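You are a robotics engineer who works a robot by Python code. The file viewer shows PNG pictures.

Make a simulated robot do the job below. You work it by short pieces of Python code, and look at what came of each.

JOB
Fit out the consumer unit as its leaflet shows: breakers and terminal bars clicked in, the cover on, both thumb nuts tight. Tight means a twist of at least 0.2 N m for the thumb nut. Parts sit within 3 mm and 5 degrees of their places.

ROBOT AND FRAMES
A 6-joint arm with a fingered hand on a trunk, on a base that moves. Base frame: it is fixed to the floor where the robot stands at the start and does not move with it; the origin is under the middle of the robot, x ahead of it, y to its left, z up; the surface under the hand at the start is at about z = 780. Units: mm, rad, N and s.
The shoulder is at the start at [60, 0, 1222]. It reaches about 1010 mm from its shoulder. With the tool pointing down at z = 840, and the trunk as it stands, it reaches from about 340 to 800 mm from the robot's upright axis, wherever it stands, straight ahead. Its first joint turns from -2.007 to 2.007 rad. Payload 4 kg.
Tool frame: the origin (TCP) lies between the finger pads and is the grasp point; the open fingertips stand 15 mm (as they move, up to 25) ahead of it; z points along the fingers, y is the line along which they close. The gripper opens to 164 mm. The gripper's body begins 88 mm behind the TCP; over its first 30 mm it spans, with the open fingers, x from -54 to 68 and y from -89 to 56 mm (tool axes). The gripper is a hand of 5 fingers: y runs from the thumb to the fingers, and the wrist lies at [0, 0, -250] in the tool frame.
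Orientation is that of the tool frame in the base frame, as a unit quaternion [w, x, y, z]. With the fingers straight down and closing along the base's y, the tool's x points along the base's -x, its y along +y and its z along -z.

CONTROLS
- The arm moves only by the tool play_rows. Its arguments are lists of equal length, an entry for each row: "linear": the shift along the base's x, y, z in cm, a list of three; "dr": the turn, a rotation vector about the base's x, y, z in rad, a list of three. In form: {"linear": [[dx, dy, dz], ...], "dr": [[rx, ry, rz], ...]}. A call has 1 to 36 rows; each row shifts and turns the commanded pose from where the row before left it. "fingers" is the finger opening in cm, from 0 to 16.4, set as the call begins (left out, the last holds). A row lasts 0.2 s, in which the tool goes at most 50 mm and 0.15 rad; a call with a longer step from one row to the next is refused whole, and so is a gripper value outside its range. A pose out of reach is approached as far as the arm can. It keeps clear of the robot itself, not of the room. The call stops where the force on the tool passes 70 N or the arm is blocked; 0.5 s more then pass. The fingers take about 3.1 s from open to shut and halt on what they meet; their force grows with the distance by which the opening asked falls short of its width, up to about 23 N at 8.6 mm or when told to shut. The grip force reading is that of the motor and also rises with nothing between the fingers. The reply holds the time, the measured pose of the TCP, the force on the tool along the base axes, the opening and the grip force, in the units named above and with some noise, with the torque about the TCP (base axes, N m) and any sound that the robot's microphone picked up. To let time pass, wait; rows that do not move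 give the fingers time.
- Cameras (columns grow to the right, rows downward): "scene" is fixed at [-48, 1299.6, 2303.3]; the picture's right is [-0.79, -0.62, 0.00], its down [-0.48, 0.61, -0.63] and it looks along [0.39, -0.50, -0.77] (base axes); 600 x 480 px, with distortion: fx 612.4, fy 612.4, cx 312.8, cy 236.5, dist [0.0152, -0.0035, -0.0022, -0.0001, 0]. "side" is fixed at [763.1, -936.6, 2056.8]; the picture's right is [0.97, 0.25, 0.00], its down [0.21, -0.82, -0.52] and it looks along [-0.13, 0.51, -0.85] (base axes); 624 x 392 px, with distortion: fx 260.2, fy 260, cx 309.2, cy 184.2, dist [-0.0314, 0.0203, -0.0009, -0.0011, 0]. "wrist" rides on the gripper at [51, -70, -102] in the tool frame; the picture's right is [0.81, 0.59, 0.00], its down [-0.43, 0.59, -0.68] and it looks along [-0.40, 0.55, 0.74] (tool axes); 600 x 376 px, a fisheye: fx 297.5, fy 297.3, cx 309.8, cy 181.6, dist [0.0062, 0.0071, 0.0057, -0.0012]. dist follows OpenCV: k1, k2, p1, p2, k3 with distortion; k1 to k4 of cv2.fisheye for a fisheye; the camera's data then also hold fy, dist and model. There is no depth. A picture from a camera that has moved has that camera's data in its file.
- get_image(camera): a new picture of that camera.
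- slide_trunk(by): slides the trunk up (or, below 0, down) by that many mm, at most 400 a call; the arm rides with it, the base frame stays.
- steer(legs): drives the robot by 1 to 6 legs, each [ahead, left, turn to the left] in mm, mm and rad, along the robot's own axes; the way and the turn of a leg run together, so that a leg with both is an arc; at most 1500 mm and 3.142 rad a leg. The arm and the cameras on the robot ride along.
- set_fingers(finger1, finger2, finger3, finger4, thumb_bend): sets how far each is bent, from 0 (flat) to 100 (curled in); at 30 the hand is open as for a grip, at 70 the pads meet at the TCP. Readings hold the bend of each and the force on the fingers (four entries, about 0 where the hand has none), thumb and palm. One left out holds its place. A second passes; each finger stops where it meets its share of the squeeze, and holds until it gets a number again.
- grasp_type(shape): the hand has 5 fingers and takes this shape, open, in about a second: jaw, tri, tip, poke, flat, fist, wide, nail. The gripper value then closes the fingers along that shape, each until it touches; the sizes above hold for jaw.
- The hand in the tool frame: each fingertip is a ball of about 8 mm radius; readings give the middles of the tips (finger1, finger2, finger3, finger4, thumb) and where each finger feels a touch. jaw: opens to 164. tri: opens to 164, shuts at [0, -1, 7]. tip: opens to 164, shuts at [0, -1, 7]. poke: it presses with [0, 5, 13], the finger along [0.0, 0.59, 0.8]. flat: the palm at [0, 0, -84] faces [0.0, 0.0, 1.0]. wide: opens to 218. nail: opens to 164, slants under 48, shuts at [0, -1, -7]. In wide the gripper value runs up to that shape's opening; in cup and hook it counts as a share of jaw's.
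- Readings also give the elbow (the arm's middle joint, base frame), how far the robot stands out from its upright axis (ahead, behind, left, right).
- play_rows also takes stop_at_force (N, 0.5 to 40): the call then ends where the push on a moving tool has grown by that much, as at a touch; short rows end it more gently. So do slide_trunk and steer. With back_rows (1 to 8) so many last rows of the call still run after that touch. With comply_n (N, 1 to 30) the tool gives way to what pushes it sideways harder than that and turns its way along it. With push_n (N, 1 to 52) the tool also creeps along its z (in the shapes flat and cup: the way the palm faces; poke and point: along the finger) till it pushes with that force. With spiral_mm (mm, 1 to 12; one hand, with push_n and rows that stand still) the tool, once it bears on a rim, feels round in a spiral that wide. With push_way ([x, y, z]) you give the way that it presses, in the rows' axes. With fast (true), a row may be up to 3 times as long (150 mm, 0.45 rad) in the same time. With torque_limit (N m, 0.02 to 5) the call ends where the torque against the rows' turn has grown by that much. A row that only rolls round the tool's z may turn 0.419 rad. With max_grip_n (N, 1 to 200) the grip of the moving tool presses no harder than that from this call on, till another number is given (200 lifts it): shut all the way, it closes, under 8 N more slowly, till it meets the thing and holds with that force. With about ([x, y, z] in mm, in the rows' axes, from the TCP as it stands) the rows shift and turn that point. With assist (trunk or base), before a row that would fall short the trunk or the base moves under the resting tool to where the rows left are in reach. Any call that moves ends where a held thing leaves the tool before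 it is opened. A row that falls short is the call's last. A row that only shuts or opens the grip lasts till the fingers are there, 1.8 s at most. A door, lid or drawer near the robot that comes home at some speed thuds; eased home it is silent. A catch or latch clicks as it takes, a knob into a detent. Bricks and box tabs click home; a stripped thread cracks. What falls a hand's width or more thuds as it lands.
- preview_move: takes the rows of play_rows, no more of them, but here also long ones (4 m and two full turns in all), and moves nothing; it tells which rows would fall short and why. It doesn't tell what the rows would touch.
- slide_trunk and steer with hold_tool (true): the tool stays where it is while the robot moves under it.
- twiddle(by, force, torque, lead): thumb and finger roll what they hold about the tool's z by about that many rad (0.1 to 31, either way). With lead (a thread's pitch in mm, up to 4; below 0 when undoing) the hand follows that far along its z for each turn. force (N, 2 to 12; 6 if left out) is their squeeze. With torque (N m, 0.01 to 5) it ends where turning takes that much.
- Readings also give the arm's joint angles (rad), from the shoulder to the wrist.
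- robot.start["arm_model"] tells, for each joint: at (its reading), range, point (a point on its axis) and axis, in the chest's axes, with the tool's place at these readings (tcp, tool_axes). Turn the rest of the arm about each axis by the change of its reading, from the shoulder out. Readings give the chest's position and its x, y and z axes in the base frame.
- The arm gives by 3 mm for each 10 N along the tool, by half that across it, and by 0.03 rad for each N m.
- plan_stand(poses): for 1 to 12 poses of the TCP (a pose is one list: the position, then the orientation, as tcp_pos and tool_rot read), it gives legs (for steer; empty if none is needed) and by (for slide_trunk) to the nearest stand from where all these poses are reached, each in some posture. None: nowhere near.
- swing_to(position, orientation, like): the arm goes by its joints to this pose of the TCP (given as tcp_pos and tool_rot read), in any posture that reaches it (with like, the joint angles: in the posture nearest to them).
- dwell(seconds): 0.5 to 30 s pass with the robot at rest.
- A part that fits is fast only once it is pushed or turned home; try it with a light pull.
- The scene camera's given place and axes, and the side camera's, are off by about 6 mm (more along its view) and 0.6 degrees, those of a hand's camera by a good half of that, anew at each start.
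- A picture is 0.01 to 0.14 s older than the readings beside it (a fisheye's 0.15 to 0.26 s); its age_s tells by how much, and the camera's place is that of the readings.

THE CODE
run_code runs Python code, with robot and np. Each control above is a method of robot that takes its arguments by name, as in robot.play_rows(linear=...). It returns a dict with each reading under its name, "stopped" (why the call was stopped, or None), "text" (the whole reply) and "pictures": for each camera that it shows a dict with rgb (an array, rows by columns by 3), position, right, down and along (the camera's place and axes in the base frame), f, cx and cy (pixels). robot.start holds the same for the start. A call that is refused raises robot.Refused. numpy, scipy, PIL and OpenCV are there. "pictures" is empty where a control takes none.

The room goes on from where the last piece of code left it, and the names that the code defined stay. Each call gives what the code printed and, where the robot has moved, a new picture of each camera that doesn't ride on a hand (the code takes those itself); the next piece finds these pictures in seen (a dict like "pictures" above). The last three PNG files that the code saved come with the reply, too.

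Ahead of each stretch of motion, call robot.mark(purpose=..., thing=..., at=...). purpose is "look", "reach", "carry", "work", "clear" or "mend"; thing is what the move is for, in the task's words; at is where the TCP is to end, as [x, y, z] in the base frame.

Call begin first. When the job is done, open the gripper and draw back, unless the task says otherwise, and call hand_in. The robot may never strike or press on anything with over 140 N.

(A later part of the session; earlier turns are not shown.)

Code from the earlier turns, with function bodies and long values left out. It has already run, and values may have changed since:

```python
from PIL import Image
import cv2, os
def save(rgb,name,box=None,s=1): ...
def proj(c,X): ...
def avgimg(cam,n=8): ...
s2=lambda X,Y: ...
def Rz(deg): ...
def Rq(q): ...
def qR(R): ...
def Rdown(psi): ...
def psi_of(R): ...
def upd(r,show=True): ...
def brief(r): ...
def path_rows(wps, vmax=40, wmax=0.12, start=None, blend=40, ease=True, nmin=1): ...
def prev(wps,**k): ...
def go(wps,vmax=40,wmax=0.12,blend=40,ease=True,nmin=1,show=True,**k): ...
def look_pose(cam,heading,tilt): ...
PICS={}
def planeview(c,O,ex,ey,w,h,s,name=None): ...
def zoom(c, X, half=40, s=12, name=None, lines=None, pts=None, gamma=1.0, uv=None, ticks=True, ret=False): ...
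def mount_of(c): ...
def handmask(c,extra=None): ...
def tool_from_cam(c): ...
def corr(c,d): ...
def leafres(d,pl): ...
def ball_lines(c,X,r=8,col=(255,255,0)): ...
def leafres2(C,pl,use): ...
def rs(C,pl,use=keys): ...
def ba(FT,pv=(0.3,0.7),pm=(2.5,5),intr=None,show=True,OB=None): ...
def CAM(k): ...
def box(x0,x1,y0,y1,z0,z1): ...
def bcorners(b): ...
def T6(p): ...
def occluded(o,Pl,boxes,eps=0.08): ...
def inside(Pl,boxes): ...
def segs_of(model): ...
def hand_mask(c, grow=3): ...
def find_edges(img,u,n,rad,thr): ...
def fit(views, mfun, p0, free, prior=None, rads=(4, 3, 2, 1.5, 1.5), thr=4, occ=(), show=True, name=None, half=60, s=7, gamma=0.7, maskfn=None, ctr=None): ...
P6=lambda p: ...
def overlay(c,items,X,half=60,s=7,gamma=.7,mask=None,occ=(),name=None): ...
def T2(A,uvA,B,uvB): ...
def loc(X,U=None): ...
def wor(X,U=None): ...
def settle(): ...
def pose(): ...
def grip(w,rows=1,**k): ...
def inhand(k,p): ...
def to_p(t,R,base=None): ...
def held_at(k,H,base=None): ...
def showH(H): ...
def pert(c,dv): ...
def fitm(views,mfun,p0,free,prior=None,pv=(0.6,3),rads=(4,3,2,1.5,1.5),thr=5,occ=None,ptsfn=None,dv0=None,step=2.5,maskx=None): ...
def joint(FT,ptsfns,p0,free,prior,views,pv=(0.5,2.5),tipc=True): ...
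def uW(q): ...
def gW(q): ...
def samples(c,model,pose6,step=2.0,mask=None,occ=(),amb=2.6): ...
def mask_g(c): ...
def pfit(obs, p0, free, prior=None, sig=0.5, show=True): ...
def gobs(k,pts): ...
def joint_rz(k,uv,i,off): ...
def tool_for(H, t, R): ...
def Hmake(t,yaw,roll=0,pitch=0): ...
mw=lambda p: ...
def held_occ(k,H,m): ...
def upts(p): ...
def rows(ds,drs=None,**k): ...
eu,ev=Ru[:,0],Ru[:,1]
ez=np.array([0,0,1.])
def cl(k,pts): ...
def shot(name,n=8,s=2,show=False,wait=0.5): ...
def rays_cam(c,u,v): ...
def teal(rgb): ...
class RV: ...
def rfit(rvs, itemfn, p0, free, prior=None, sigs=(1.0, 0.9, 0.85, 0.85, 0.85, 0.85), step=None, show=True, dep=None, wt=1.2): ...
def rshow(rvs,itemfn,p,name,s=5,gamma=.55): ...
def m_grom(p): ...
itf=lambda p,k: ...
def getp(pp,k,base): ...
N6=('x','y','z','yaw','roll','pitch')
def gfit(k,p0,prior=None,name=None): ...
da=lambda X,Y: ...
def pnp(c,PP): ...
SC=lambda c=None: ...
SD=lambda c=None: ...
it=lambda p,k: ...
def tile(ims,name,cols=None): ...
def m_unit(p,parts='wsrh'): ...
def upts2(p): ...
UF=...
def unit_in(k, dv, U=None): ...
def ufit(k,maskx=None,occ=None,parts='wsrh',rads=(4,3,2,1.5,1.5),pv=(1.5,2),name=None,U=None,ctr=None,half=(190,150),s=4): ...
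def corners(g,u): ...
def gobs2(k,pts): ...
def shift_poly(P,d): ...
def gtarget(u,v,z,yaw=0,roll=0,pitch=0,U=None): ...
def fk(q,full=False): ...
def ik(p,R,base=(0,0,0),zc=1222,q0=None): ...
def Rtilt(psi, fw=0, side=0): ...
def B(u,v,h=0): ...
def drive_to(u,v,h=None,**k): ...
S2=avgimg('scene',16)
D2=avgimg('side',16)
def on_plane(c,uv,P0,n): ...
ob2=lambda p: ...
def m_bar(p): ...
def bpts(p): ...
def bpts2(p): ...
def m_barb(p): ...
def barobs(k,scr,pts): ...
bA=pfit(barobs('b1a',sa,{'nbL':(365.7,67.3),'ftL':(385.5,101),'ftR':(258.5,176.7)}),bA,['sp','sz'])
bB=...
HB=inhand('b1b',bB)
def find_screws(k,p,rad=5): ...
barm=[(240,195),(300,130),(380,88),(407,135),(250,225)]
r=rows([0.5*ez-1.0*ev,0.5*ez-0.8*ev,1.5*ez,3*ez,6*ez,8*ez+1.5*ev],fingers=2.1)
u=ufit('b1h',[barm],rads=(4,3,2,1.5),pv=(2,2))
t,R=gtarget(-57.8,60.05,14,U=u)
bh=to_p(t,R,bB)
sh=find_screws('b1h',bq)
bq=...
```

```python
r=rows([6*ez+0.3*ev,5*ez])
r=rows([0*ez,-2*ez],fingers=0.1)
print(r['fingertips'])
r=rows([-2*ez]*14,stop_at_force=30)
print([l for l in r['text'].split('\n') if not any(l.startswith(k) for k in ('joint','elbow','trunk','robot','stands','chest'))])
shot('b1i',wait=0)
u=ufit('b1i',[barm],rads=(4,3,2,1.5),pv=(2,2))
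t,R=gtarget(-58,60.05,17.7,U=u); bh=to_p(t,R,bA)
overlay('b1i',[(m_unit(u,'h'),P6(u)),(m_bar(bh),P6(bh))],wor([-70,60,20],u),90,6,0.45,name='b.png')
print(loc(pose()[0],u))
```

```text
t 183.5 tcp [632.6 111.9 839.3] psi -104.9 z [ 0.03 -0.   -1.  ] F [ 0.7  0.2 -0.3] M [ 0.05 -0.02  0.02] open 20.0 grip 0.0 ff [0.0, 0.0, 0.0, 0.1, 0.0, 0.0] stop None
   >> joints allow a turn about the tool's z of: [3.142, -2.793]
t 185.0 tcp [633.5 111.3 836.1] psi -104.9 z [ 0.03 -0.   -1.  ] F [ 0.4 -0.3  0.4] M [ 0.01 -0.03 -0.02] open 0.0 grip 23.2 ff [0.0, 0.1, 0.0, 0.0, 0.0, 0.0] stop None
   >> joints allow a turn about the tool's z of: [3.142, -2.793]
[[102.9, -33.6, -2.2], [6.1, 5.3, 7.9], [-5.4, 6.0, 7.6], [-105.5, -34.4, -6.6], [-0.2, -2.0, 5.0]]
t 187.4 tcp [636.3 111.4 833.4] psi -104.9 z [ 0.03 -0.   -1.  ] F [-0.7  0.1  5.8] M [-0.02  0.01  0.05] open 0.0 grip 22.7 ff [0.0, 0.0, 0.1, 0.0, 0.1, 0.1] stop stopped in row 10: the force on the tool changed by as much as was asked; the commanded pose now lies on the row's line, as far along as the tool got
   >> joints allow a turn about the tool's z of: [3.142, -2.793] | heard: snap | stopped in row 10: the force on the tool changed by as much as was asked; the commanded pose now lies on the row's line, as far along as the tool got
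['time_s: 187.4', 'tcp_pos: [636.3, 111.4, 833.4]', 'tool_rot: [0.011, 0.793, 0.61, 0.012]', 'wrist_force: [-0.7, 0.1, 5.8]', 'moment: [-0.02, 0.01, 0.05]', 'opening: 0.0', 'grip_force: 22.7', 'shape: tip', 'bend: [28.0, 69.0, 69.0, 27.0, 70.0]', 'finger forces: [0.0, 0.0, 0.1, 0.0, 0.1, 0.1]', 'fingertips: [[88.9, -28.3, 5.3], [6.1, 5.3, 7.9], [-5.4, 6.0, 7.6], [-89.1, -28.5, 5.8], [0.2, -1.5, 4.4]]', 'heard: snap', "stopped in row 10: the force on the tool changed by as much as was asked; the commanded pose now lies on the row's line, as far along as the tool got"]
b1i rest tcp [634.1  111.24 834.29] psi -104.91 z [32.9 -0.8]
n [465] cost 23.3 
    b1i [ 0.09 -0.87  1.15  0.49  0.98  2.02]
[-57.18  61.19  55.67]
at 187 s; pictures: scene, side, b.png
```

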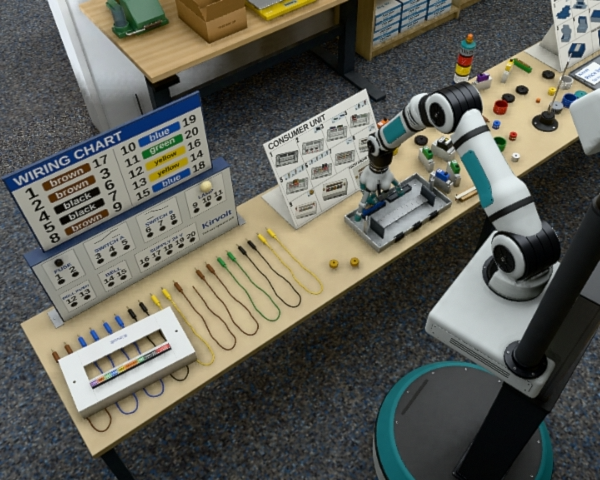

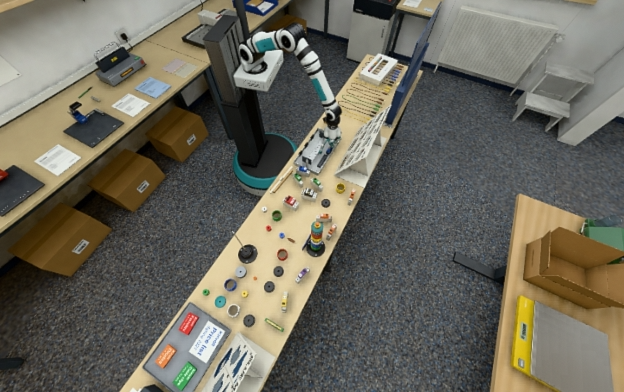

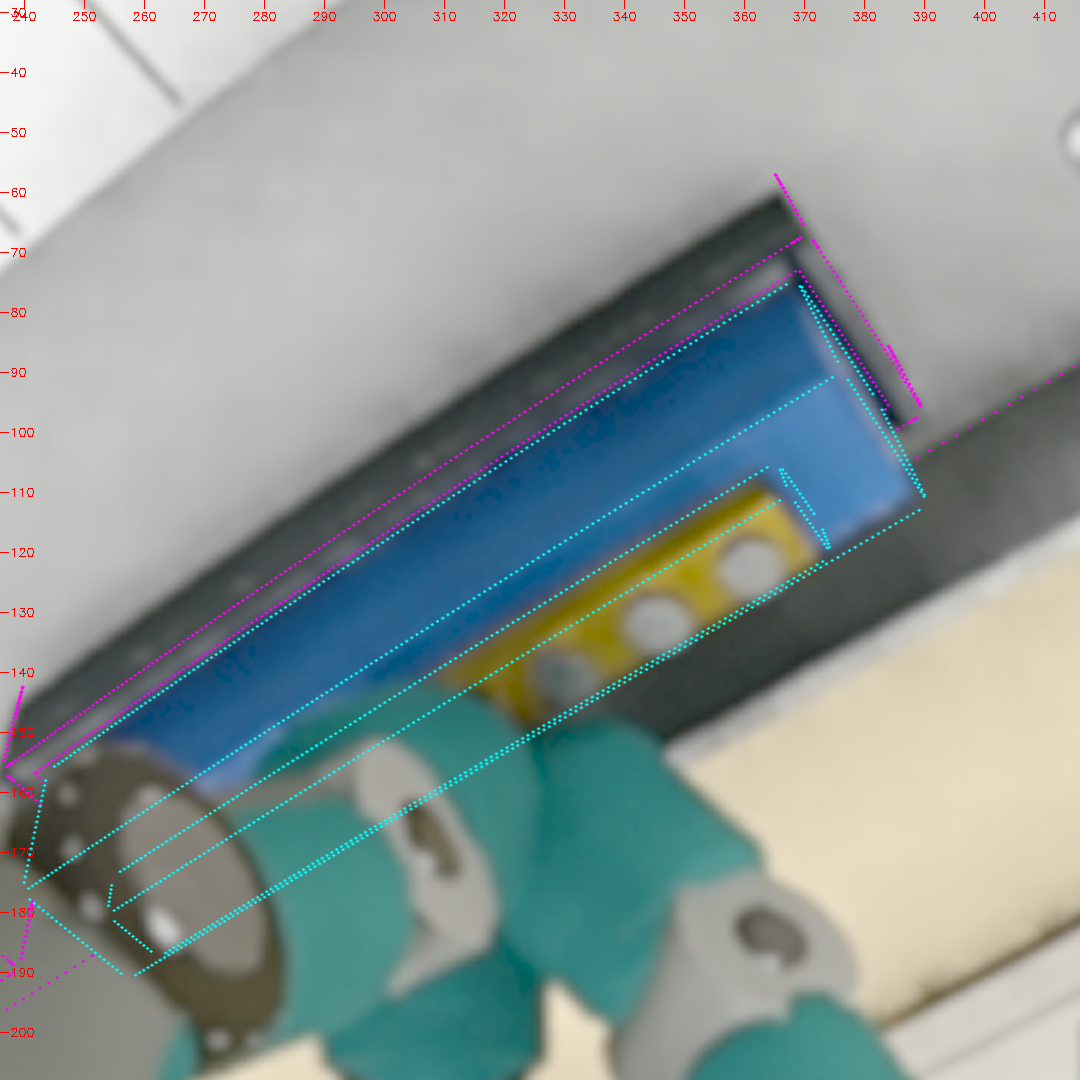

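```python
def topview(c,u0,u1,v0,v1,z=0.5,s=1.6,name=None,gamma=0.8,grid=50,U=None):
    U=U or UF
    us=np.arange(u0,u1,1/s); vs=np.arange(v1,v0,-1/s); UU,VV=np.meshgrid(us,vs)
    t,R=T6(P6(U)); X=np.stack([UU,VV,np.full_like(UU,z)],-1).reshape(-1,3)@R.T+t
    uv=proj(c,X).reshape(len(vs),len(us),2).astype(np.float32)
    im=cv2.remap(np.clip(c['rgb'],0,255).astype(np.float32),uv[...,0],uv[...,1],cv2.INTER_CUBIC)
    im=np.ascontiguousarray((np.clip(im/255,0,1)**gamma*255).astype(np.uint8))
    for a in range(int(np.ceil(u0/grid))*grid,int(u1),grid):
        x=int((a-u0)*s); cv2.line(im,(x,0),(x,8),(255,0,0),1); cv2.putText(im,str(a),(x-12,20),cv2.FONT_HERSHEY_SIMPLEX,.4,(255,0,0),1)
        for b in range(int(np.ceil(v0/grid))*grid,int(v1),grid): cv2.circle(im,(x,int((v1-b)*s)),1,(255,0,255),-1)
    for b in range(int(np.ceil(v0/grid))*grid,int(v1),grid):
        y=int((v1-b)*s); cv2.line(im,(0,y),(8,y),(255,0,0),1); cv2.putText(im,str(b),(10,y+4),cv2.FONT_HERSHEY_SIMPLEX,.4,(255,0,0),1)
    if name: Image.fromarray(im).save(name)
    return im
from PIL import Image
topview(SD(D2),50,1200,-160,420,name='a.png')
topview(SC(S2),50,1200,-160,420,z=40,name='b.png')
```

```text
at 187 s; pictures: a.png, b.png
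```

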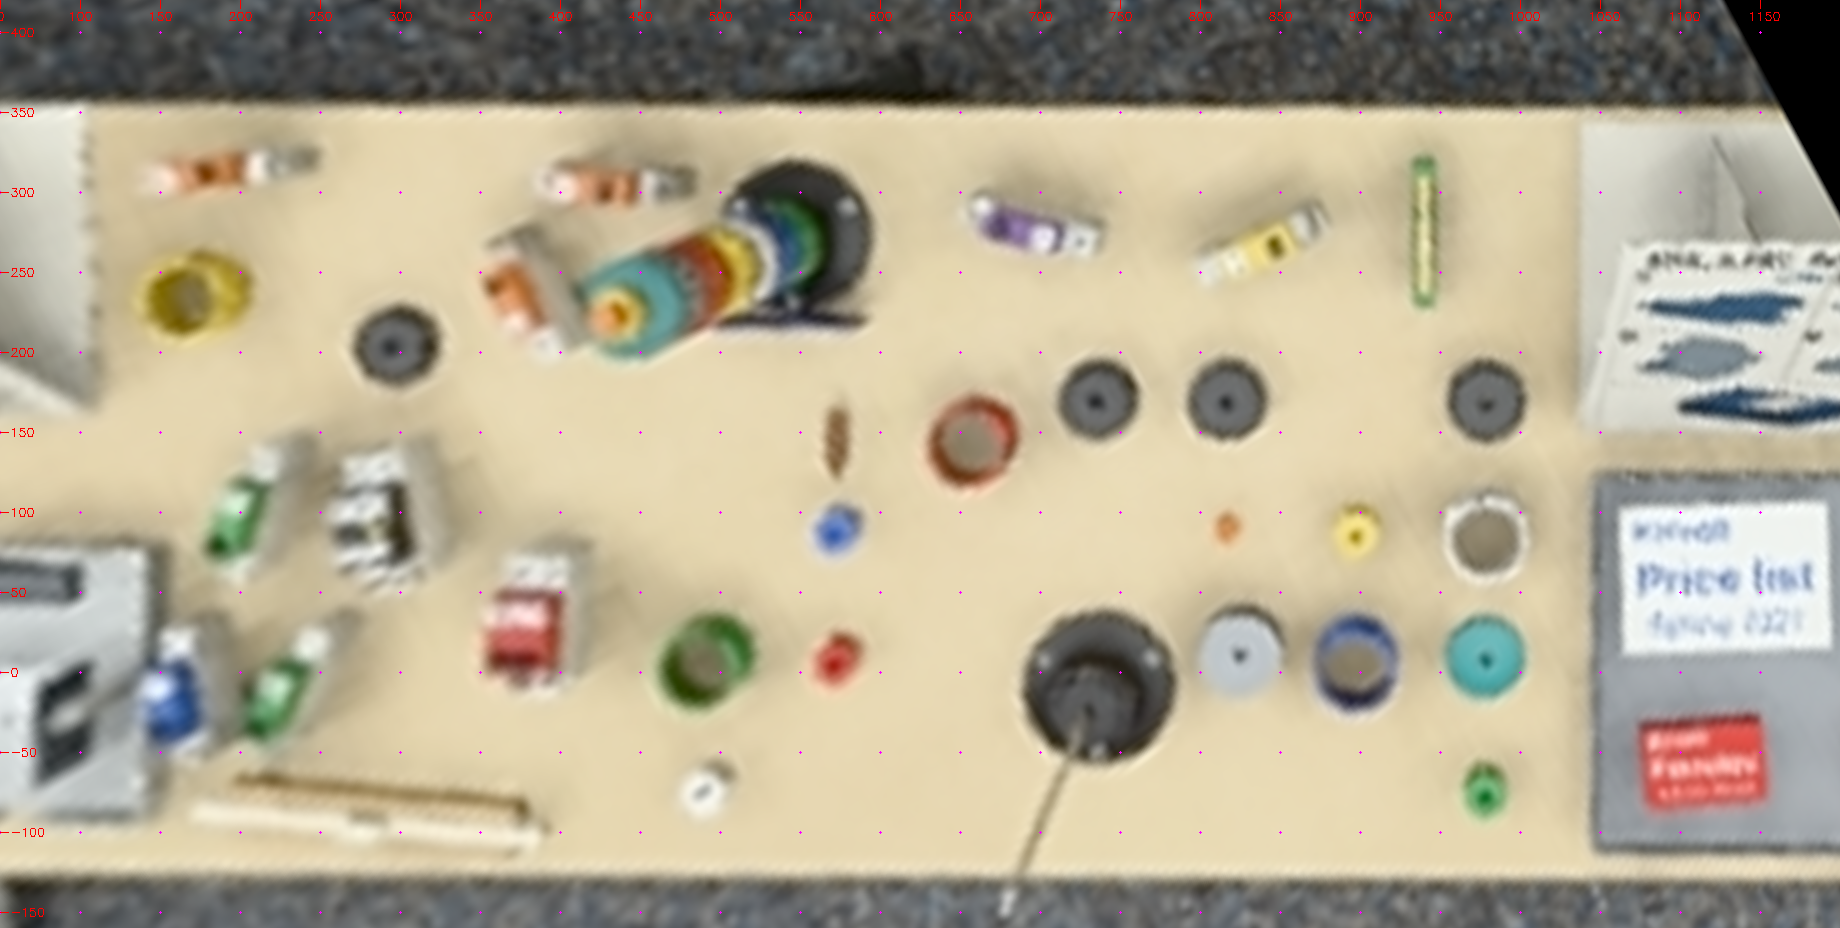

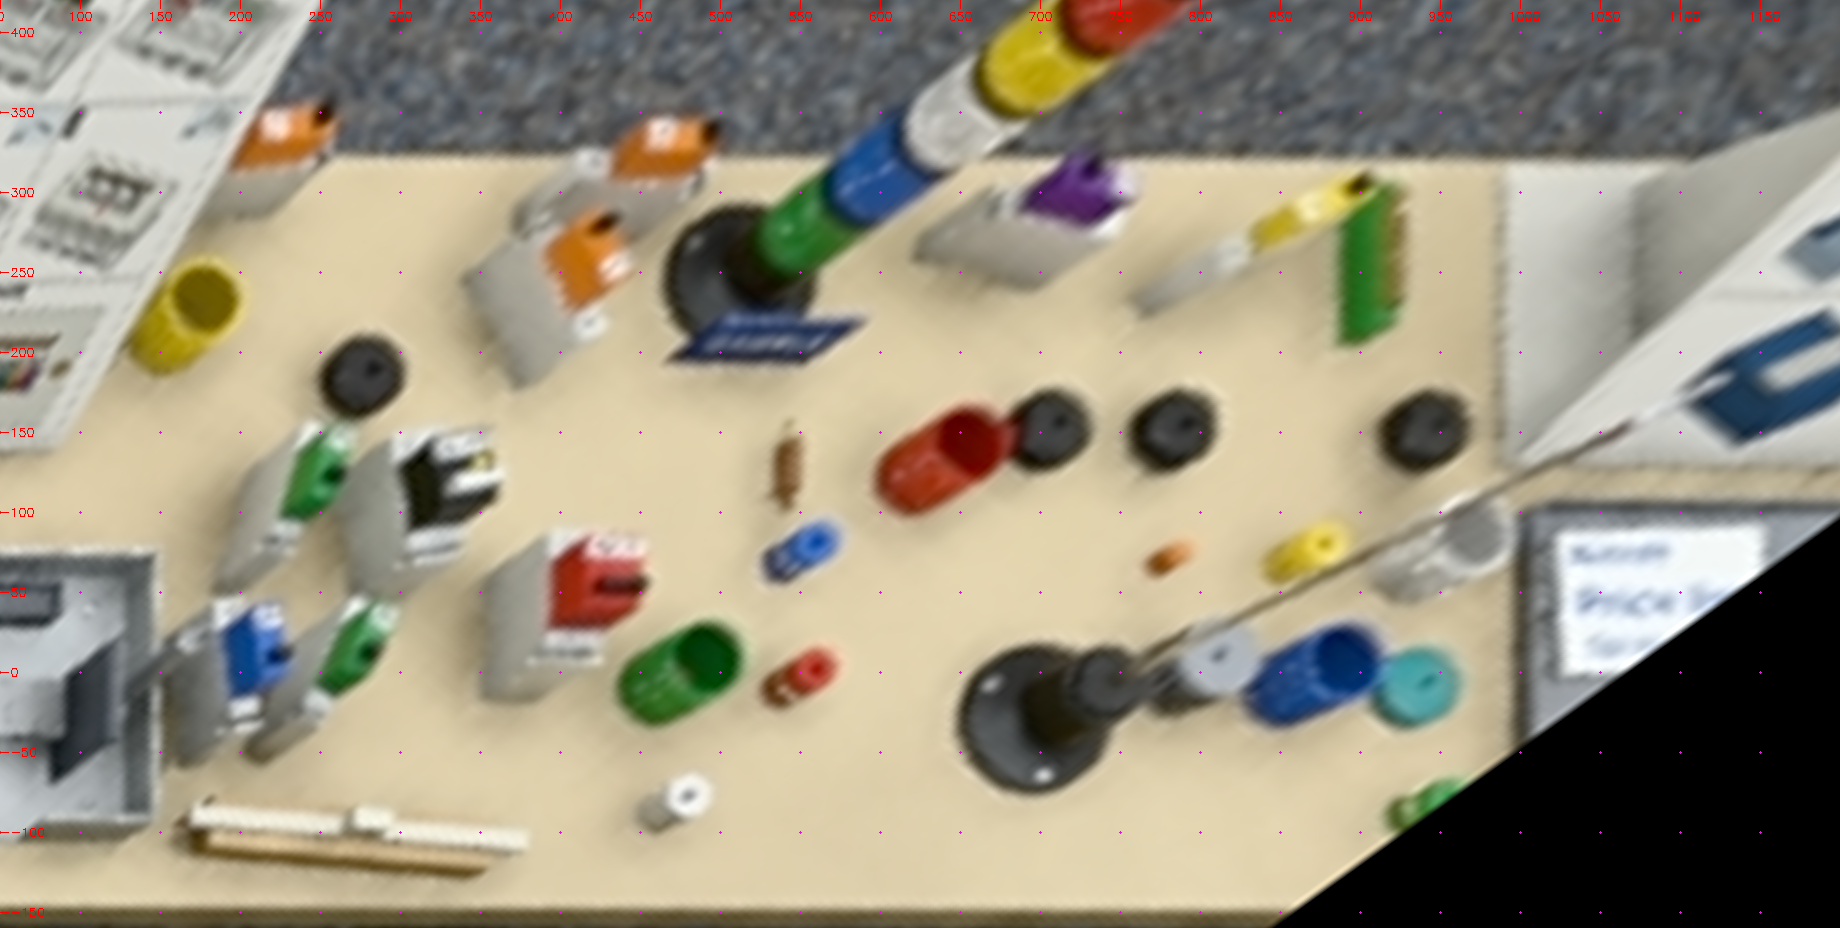

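```python
XK=wor([200,10,45],UF)
for k in PICS:
    c=CAM(k); uv=proj(c,XK); m=hand_mask(c,0); d=np.linalg.norm(np.array(c['position'])-XK)
    if 0<uv[0]<600 and 0<uv[1]<376 and d<480: print(k,np.round(uv),round(d),bool(m[int(uv[1]),int(uv[0])]))
save(PICS['w1']['rgb'],'a.png',None,3)
zoom(CAM('g3n'),None,65,9,'b.png',uv=(285,255),gamma=0.7)
```

```text
w1 [337.  42.] 339 False
g1e [179. 295.] 390 True
g1f [175. 318.] 388 True
g1g [175. 321.] 389 True
g1h [176. 322.] 386 True
g1i [176. 322.] 386 True
g1j [188. 297.] 398 True
g1k [217. 306.] 402 True
g1l [216. 307.] 400 True
g1m [201. 304.] 398 True
g1n [198. 314.] 395 True
g1o [195. 331.] 389 True
g2c [248. 295.] 271 False
g2d [242. 305.] 262 False
g2e [242. 309.] 263 False
g2f [241. 310.] 263 False
g2g [241. 322.] 259 False
g2h [227. 320.] 256 True
g2i [224. 328.] 256 True
g2j [256. 279.] 278 False
g2k [267. 272.] 284 False
g2l [268. 294.] 276 False
g2s [210. 294.] 332 True
g2t [221. 292.] 333 True
g2u [219. 293.] 332 True
g2v [216. 295.] 334 True
g2w [214. 301.] 330 True
g2x [216. 309.] 328 True
g2y [216. 329.] 322 True
g2z [217. 273.] 346 True
g3n [288. 226.] 313 False
g3o [289. 277.] 280 True
g3p [287. 282.] 279 False
g3q [287. 305.] 271 False
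g3r [288. 313.] 268 True
b1c [ 65. 269.] 330 False
b1d [ 61. 275.] 328 False
b1e [ 61. 277.] 326 False
b1f [ 60. 277.] 326 False
b1g [ 60. 277.] 326 False
b1h [ 68. 265.] 332 False
b1i [ 69. 260.] 333 False
b.png origin (220, 190) scale 9
at 187 s; pictures: a.png, b.png
```

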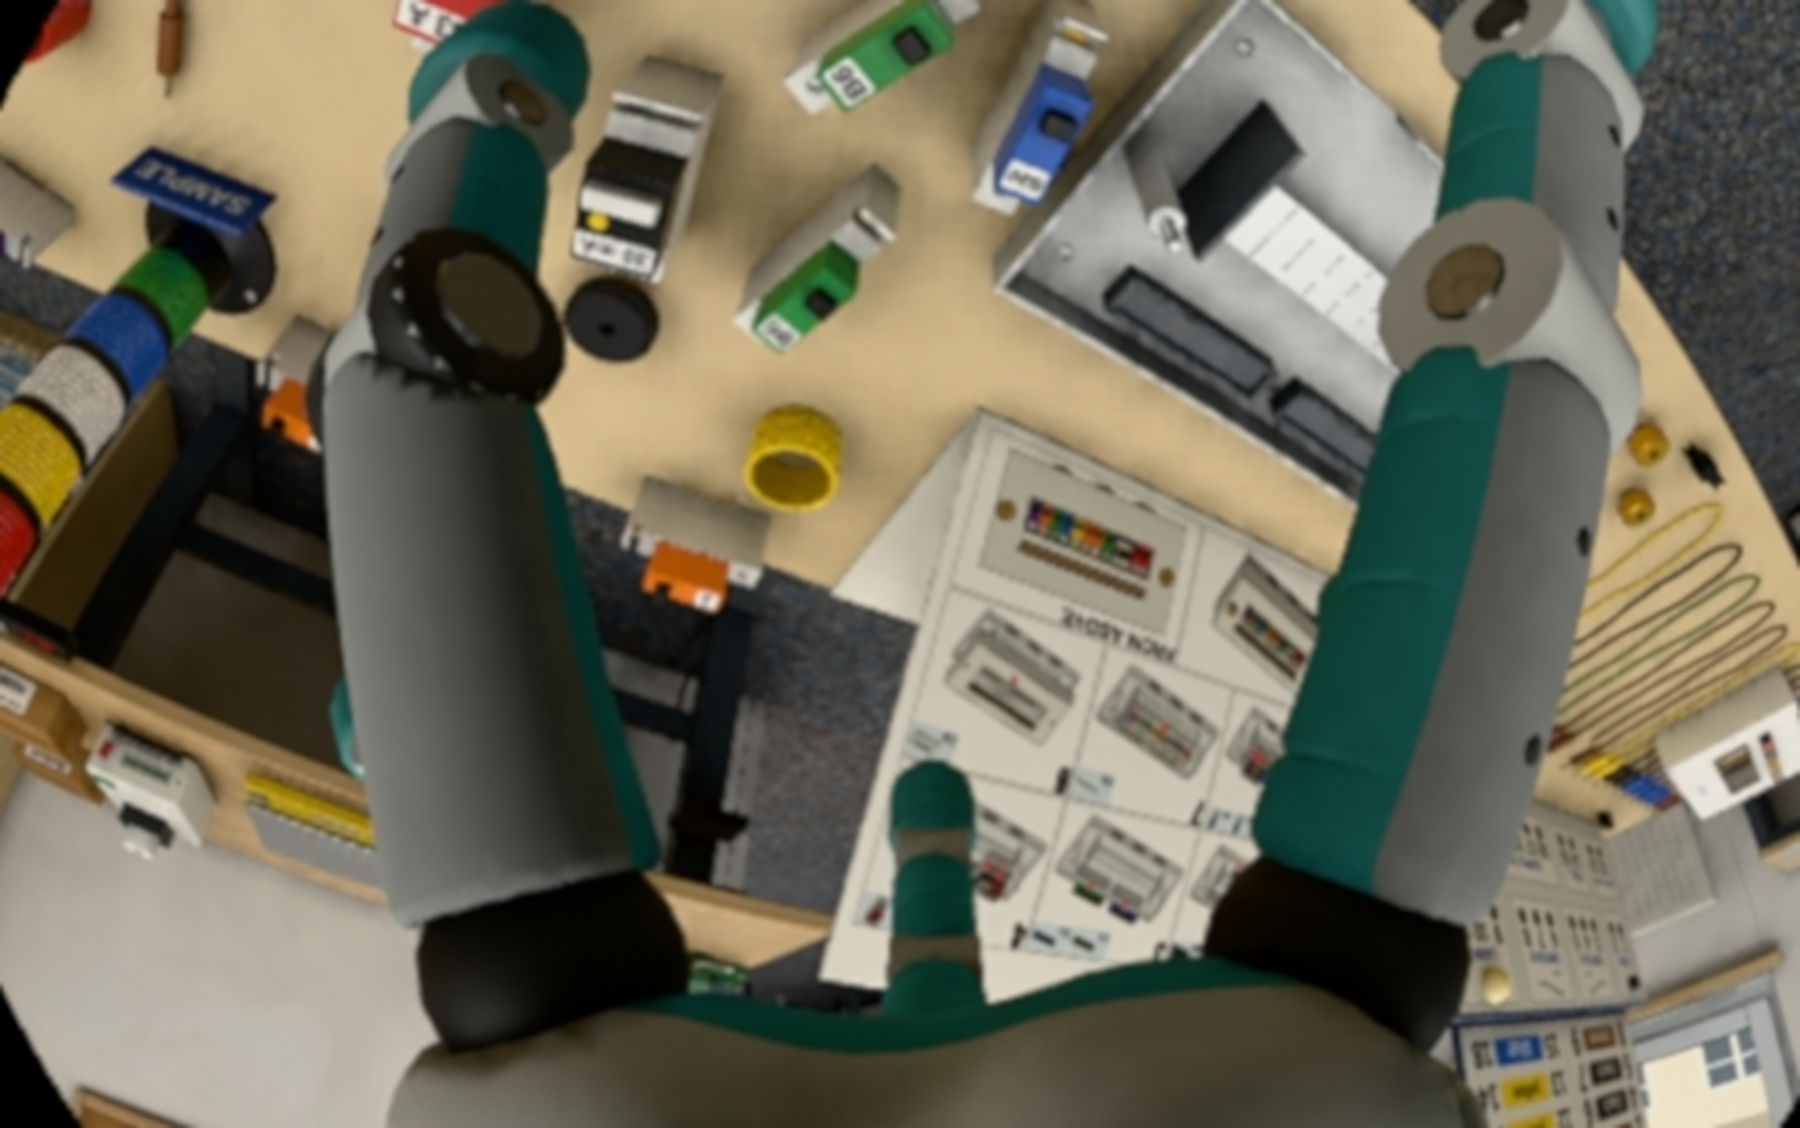

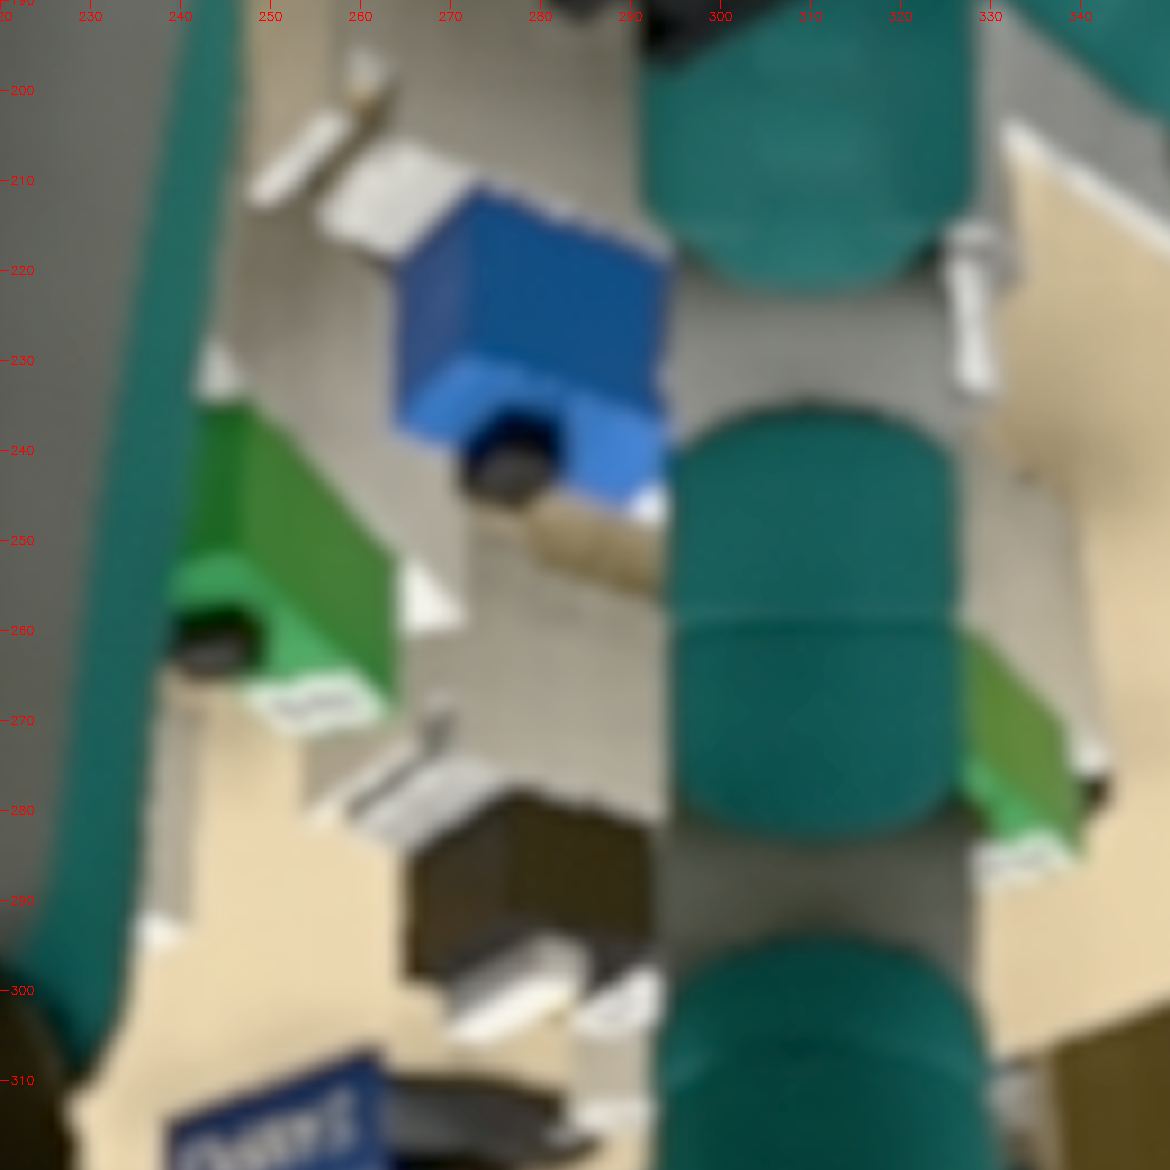

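```python
p,R_=pose()
robot.mark(purpose='reach', thing='green terminal bar', at=wor([940,275,21],UF).tolist())
r=rows([4*ez,10*ez])
wps=[(wor([-45,58,125],UF),Rdown(-104.2)),(wor([110,40,165],UF),Rdown(-104.2))]
prev(wps)
r=go(wps,vmax=45,fingers=3.2)
shot('k0',show=False,n=12); save(PICS['k0']['rgb'],'a.png',None,3)
```

```text
t 188.1 tcp [633.8 111.9 845.9] psi -104.9 z [ 0.03 -0.   -1.  ] F [ 0.2 -0.2  0.1] M [-0.03  0.   -0.03] open 0.0 grip 22.9 ff [0.0, 0.0, 0.0, 0.0, 0.0, 0.0] stop None
   >> joints allow a turn about the tool's z of: [3.142, -2.793]
8 rows: every row is in reach
fingertips at the last pose, as now bent (base frame): [[566.0, 46.0, 940.0], [579.0, -43.0, 937.0], [576.0, -55.0, 937.0], [522.0, -126.0, 940.0], [571.0, -47.0, 940.0]]
t 189.9 tcp [570.8 -47.5 944.3] psi -104.5 z [ 0.  0. -1.] F [-0.9  0.4  0. ] M [ 0.02  0.02 -0.03] open 32.4 grip 0.0 ff [0.0, 0.0, 0.0, 0.0, 0.0, 0.1] stop None
   >> joints allow a turn about the tool's z of: [3.316, -2.443]
t 190.4 tcp [571.1 -47.3 944.4] psi -104.5 z [ 0.  0. -1.] F [0.2 0.1 0. ] M [ 0.03 -0.01  0.  ] open 32.4 grip 0.0 ff [0.0, 0.0, 0.0, 0.0, 0.1, 0.0] stop None
   >> mean force: [-0.23, -0.13, 0.1]
k0 rest tcp [571.3  -46.61 944.28] psi -104.46 z [3.1 1.4]
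at 190 s; pictures: scene, side, a.png
```

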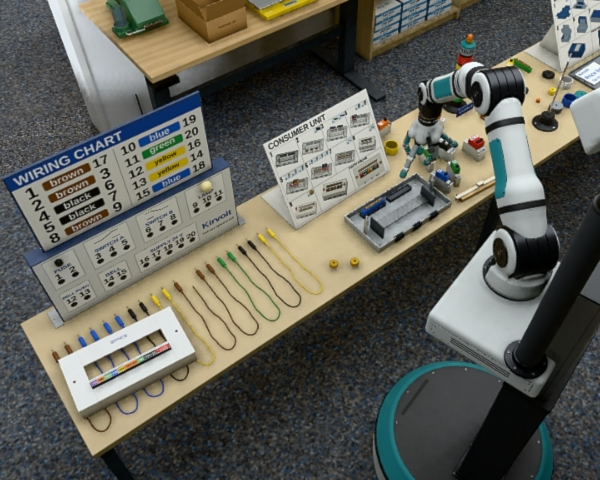

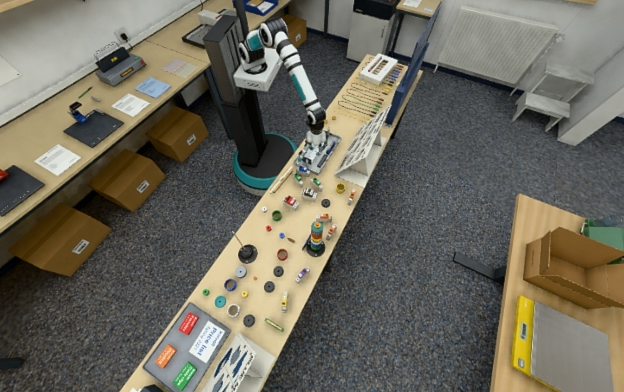

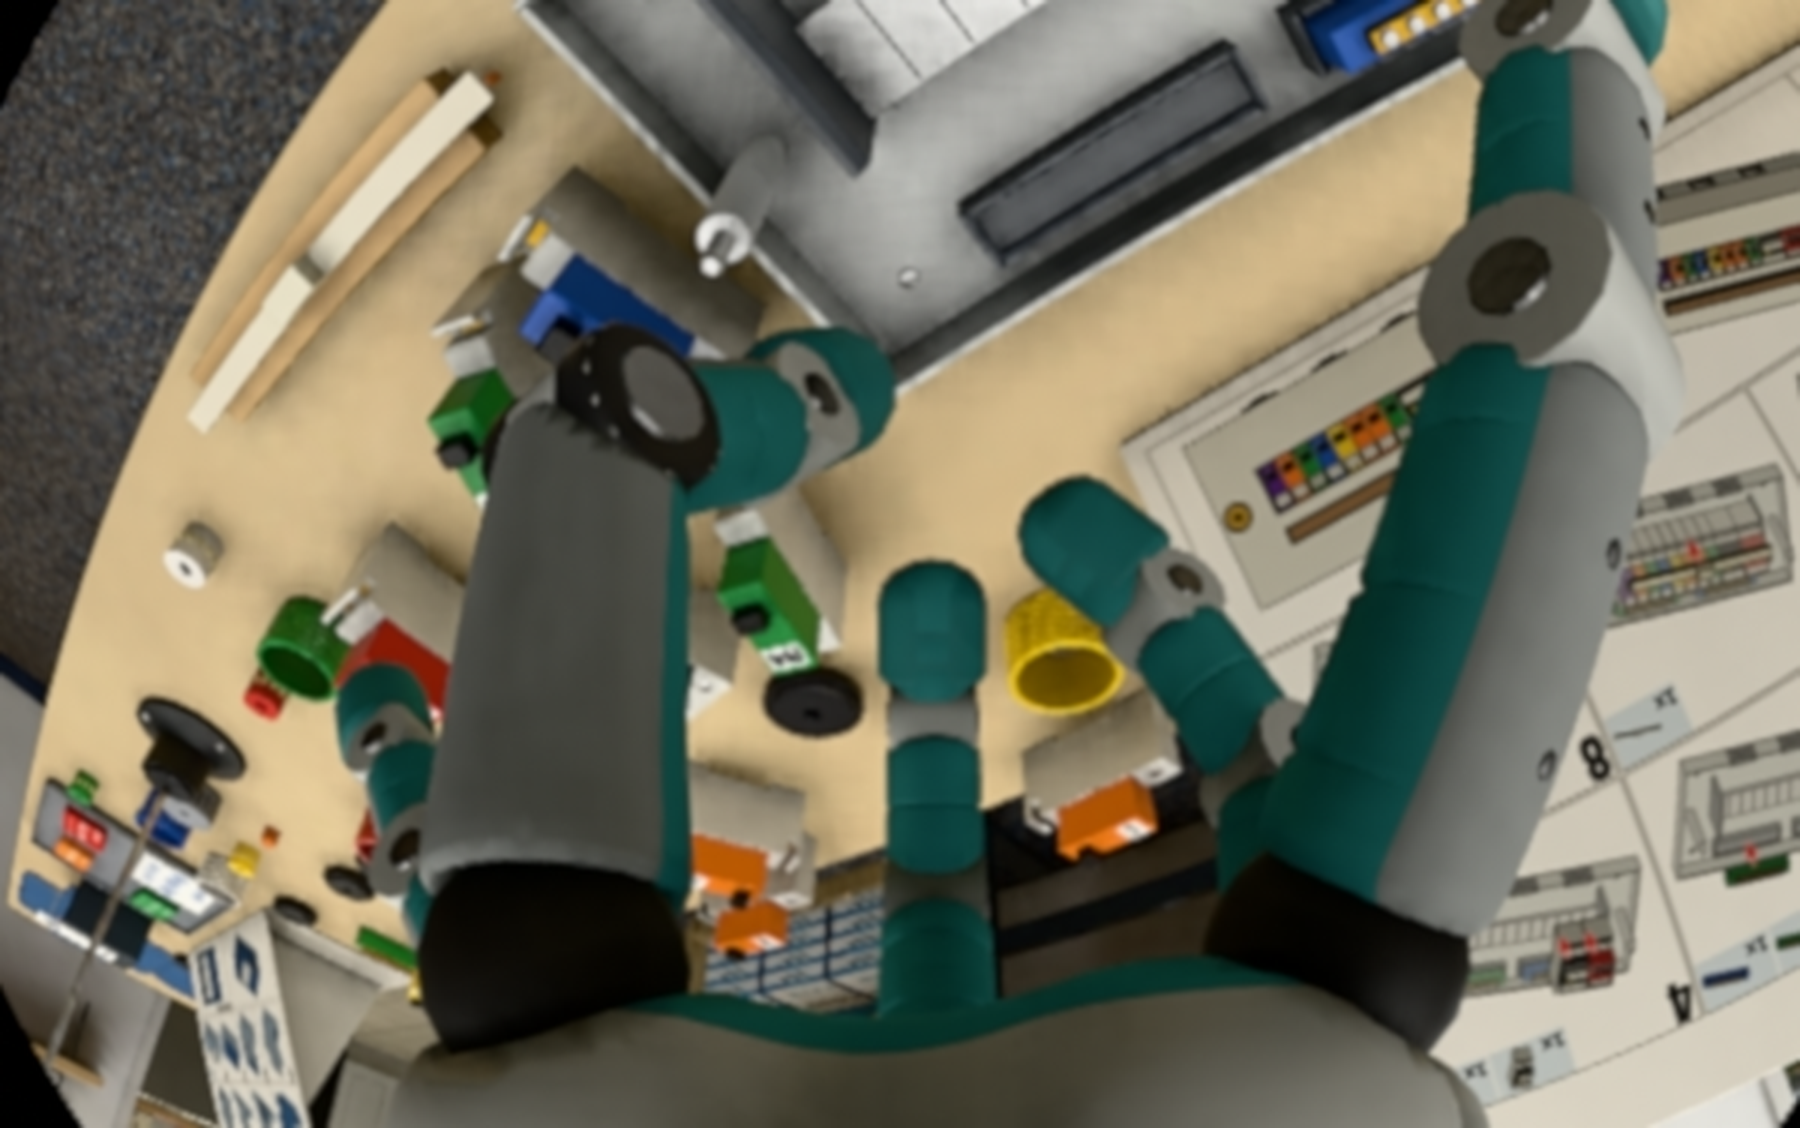

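```python
r=drive_to(660,-440)
shot('b2a',show=False,n=12); save(PICS['b2a']['rgb'],'a.png',None,3)
print(loc(pose()[0],UF))
```

```text
leg [ -68.2 -799.2    0. ]
t 195.2 tcp [ 502.8 -838.6  944.8] psi -104.5 z [ 0.  0. -1.] F [ 0.7 -0.6 -0.5] M [ 0.   -0.03  0.  ] open 32.4 grip 0.1 ff [0.0, 0.0, 0.0, 0.0, 0.0, 0.0] stop None
[-23.4, -452.3, -0.004] [ 649.47 -438.24 -779.81]
t 195.7 tcp [ 502.9 -838.4  944.8] psi -104.5 z [ 0.  0. -1.] F [-1.4 -0.1 -0.5] M [ 0.    0.01 -0.01] open 32.4 grip 0.2 ff [0.0, 0.1, 0.0, 0.1, 0.0, 0.0] stop None
   >> mean force: [0.39, 0.22, 0.15]
b2a rest tcp [ 502.3  -839.11  943.69] psi -104.55 z [3.2 1.3]
[895.5  166.29 163.88]
at 196 s; pictures: scene, side, a.png
```

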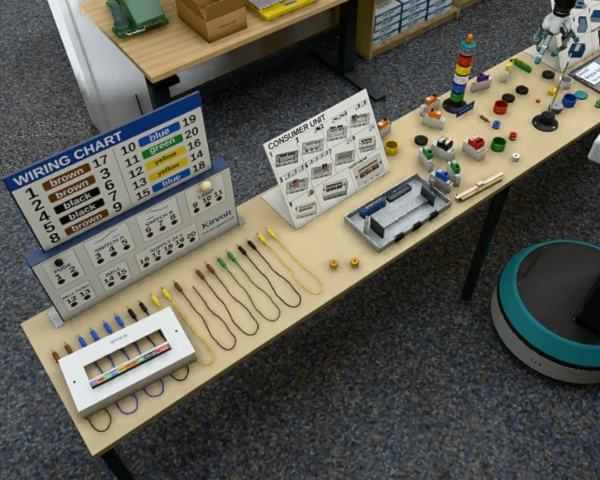

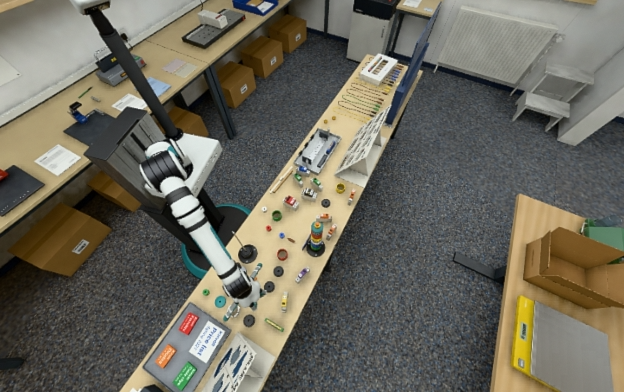

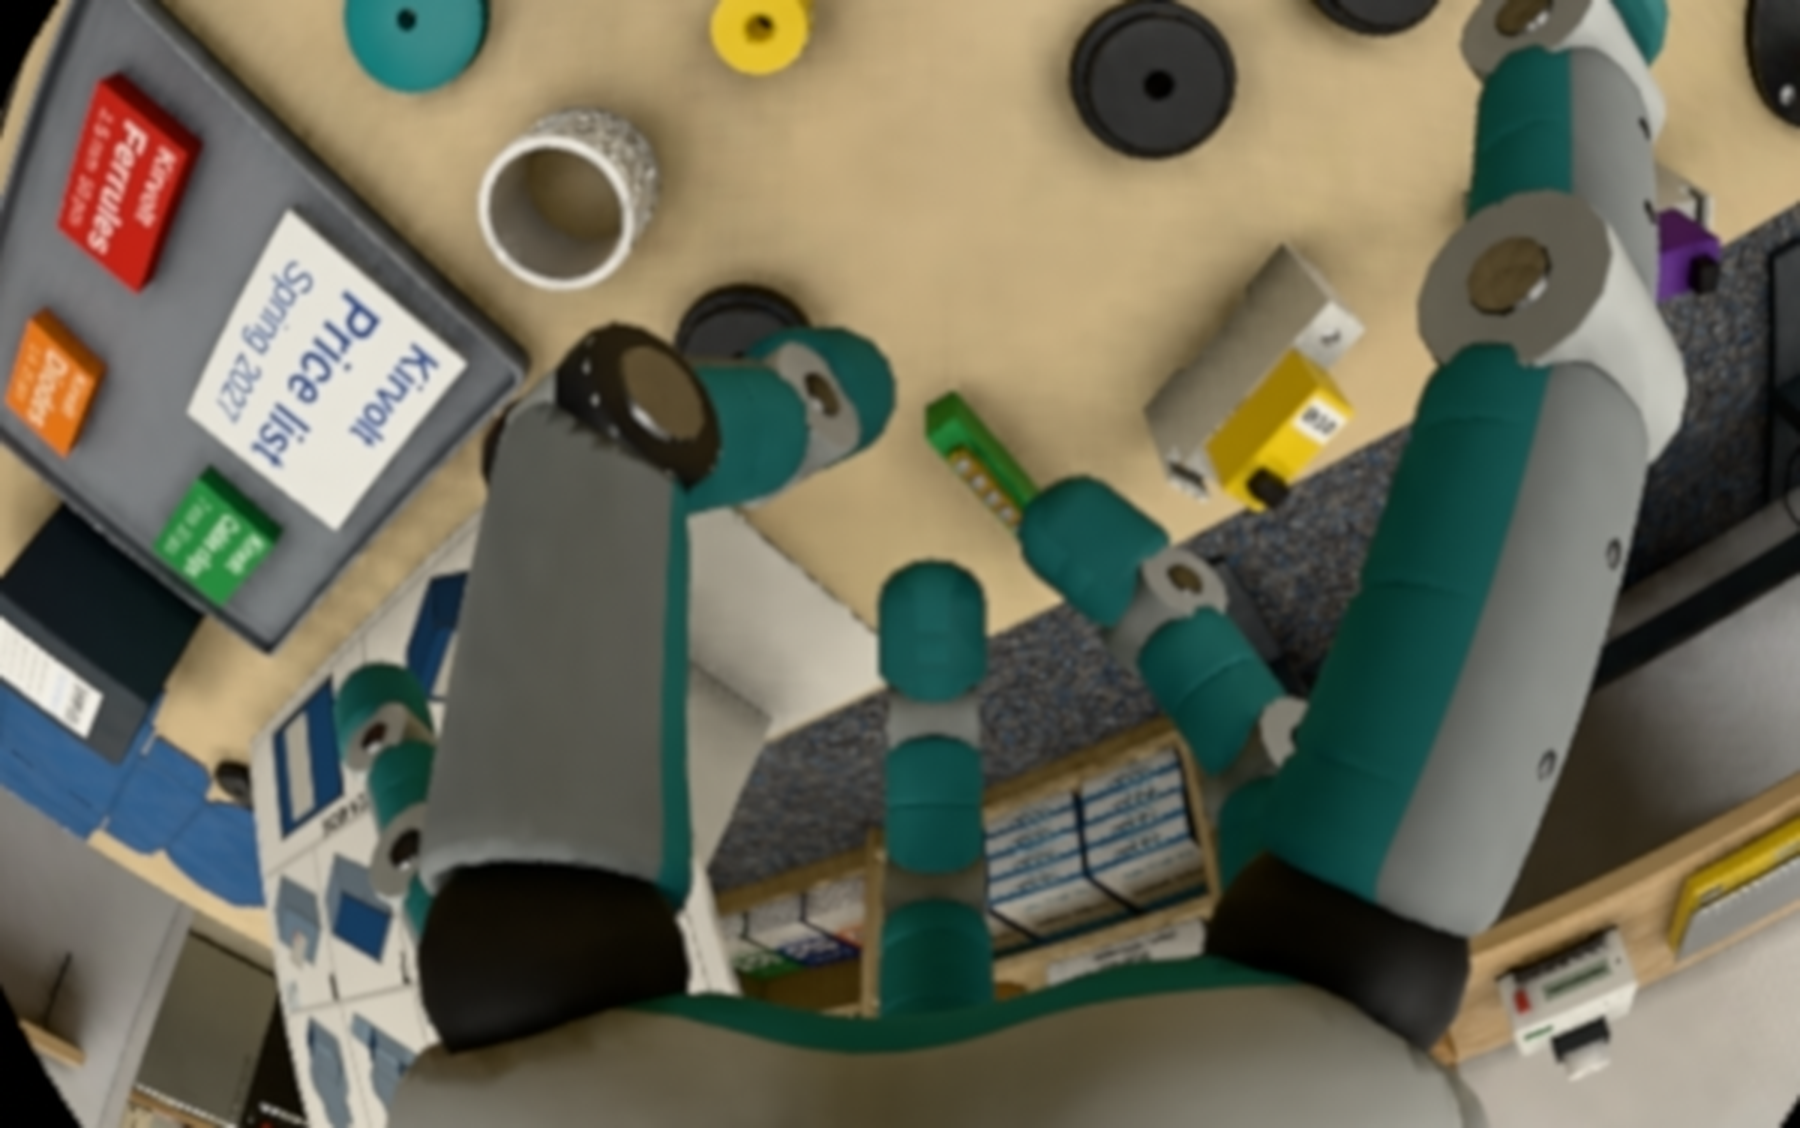

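```python
S3=avgimg('scene',16); D3=avgimg('side',16)
zoom(CAM('b2a'),None,52,11,'a.png',uv=(418,128),gamma=0.8)
zoom(CAM('b2a'),None,35,12,'b.png',uv=(330,155),gamma=0.7)
```

```text
a.png origin (366, 76) scale 11
b.png origin (295, 120) scale 12
at 196 s; pictures: a.png, b.png
```

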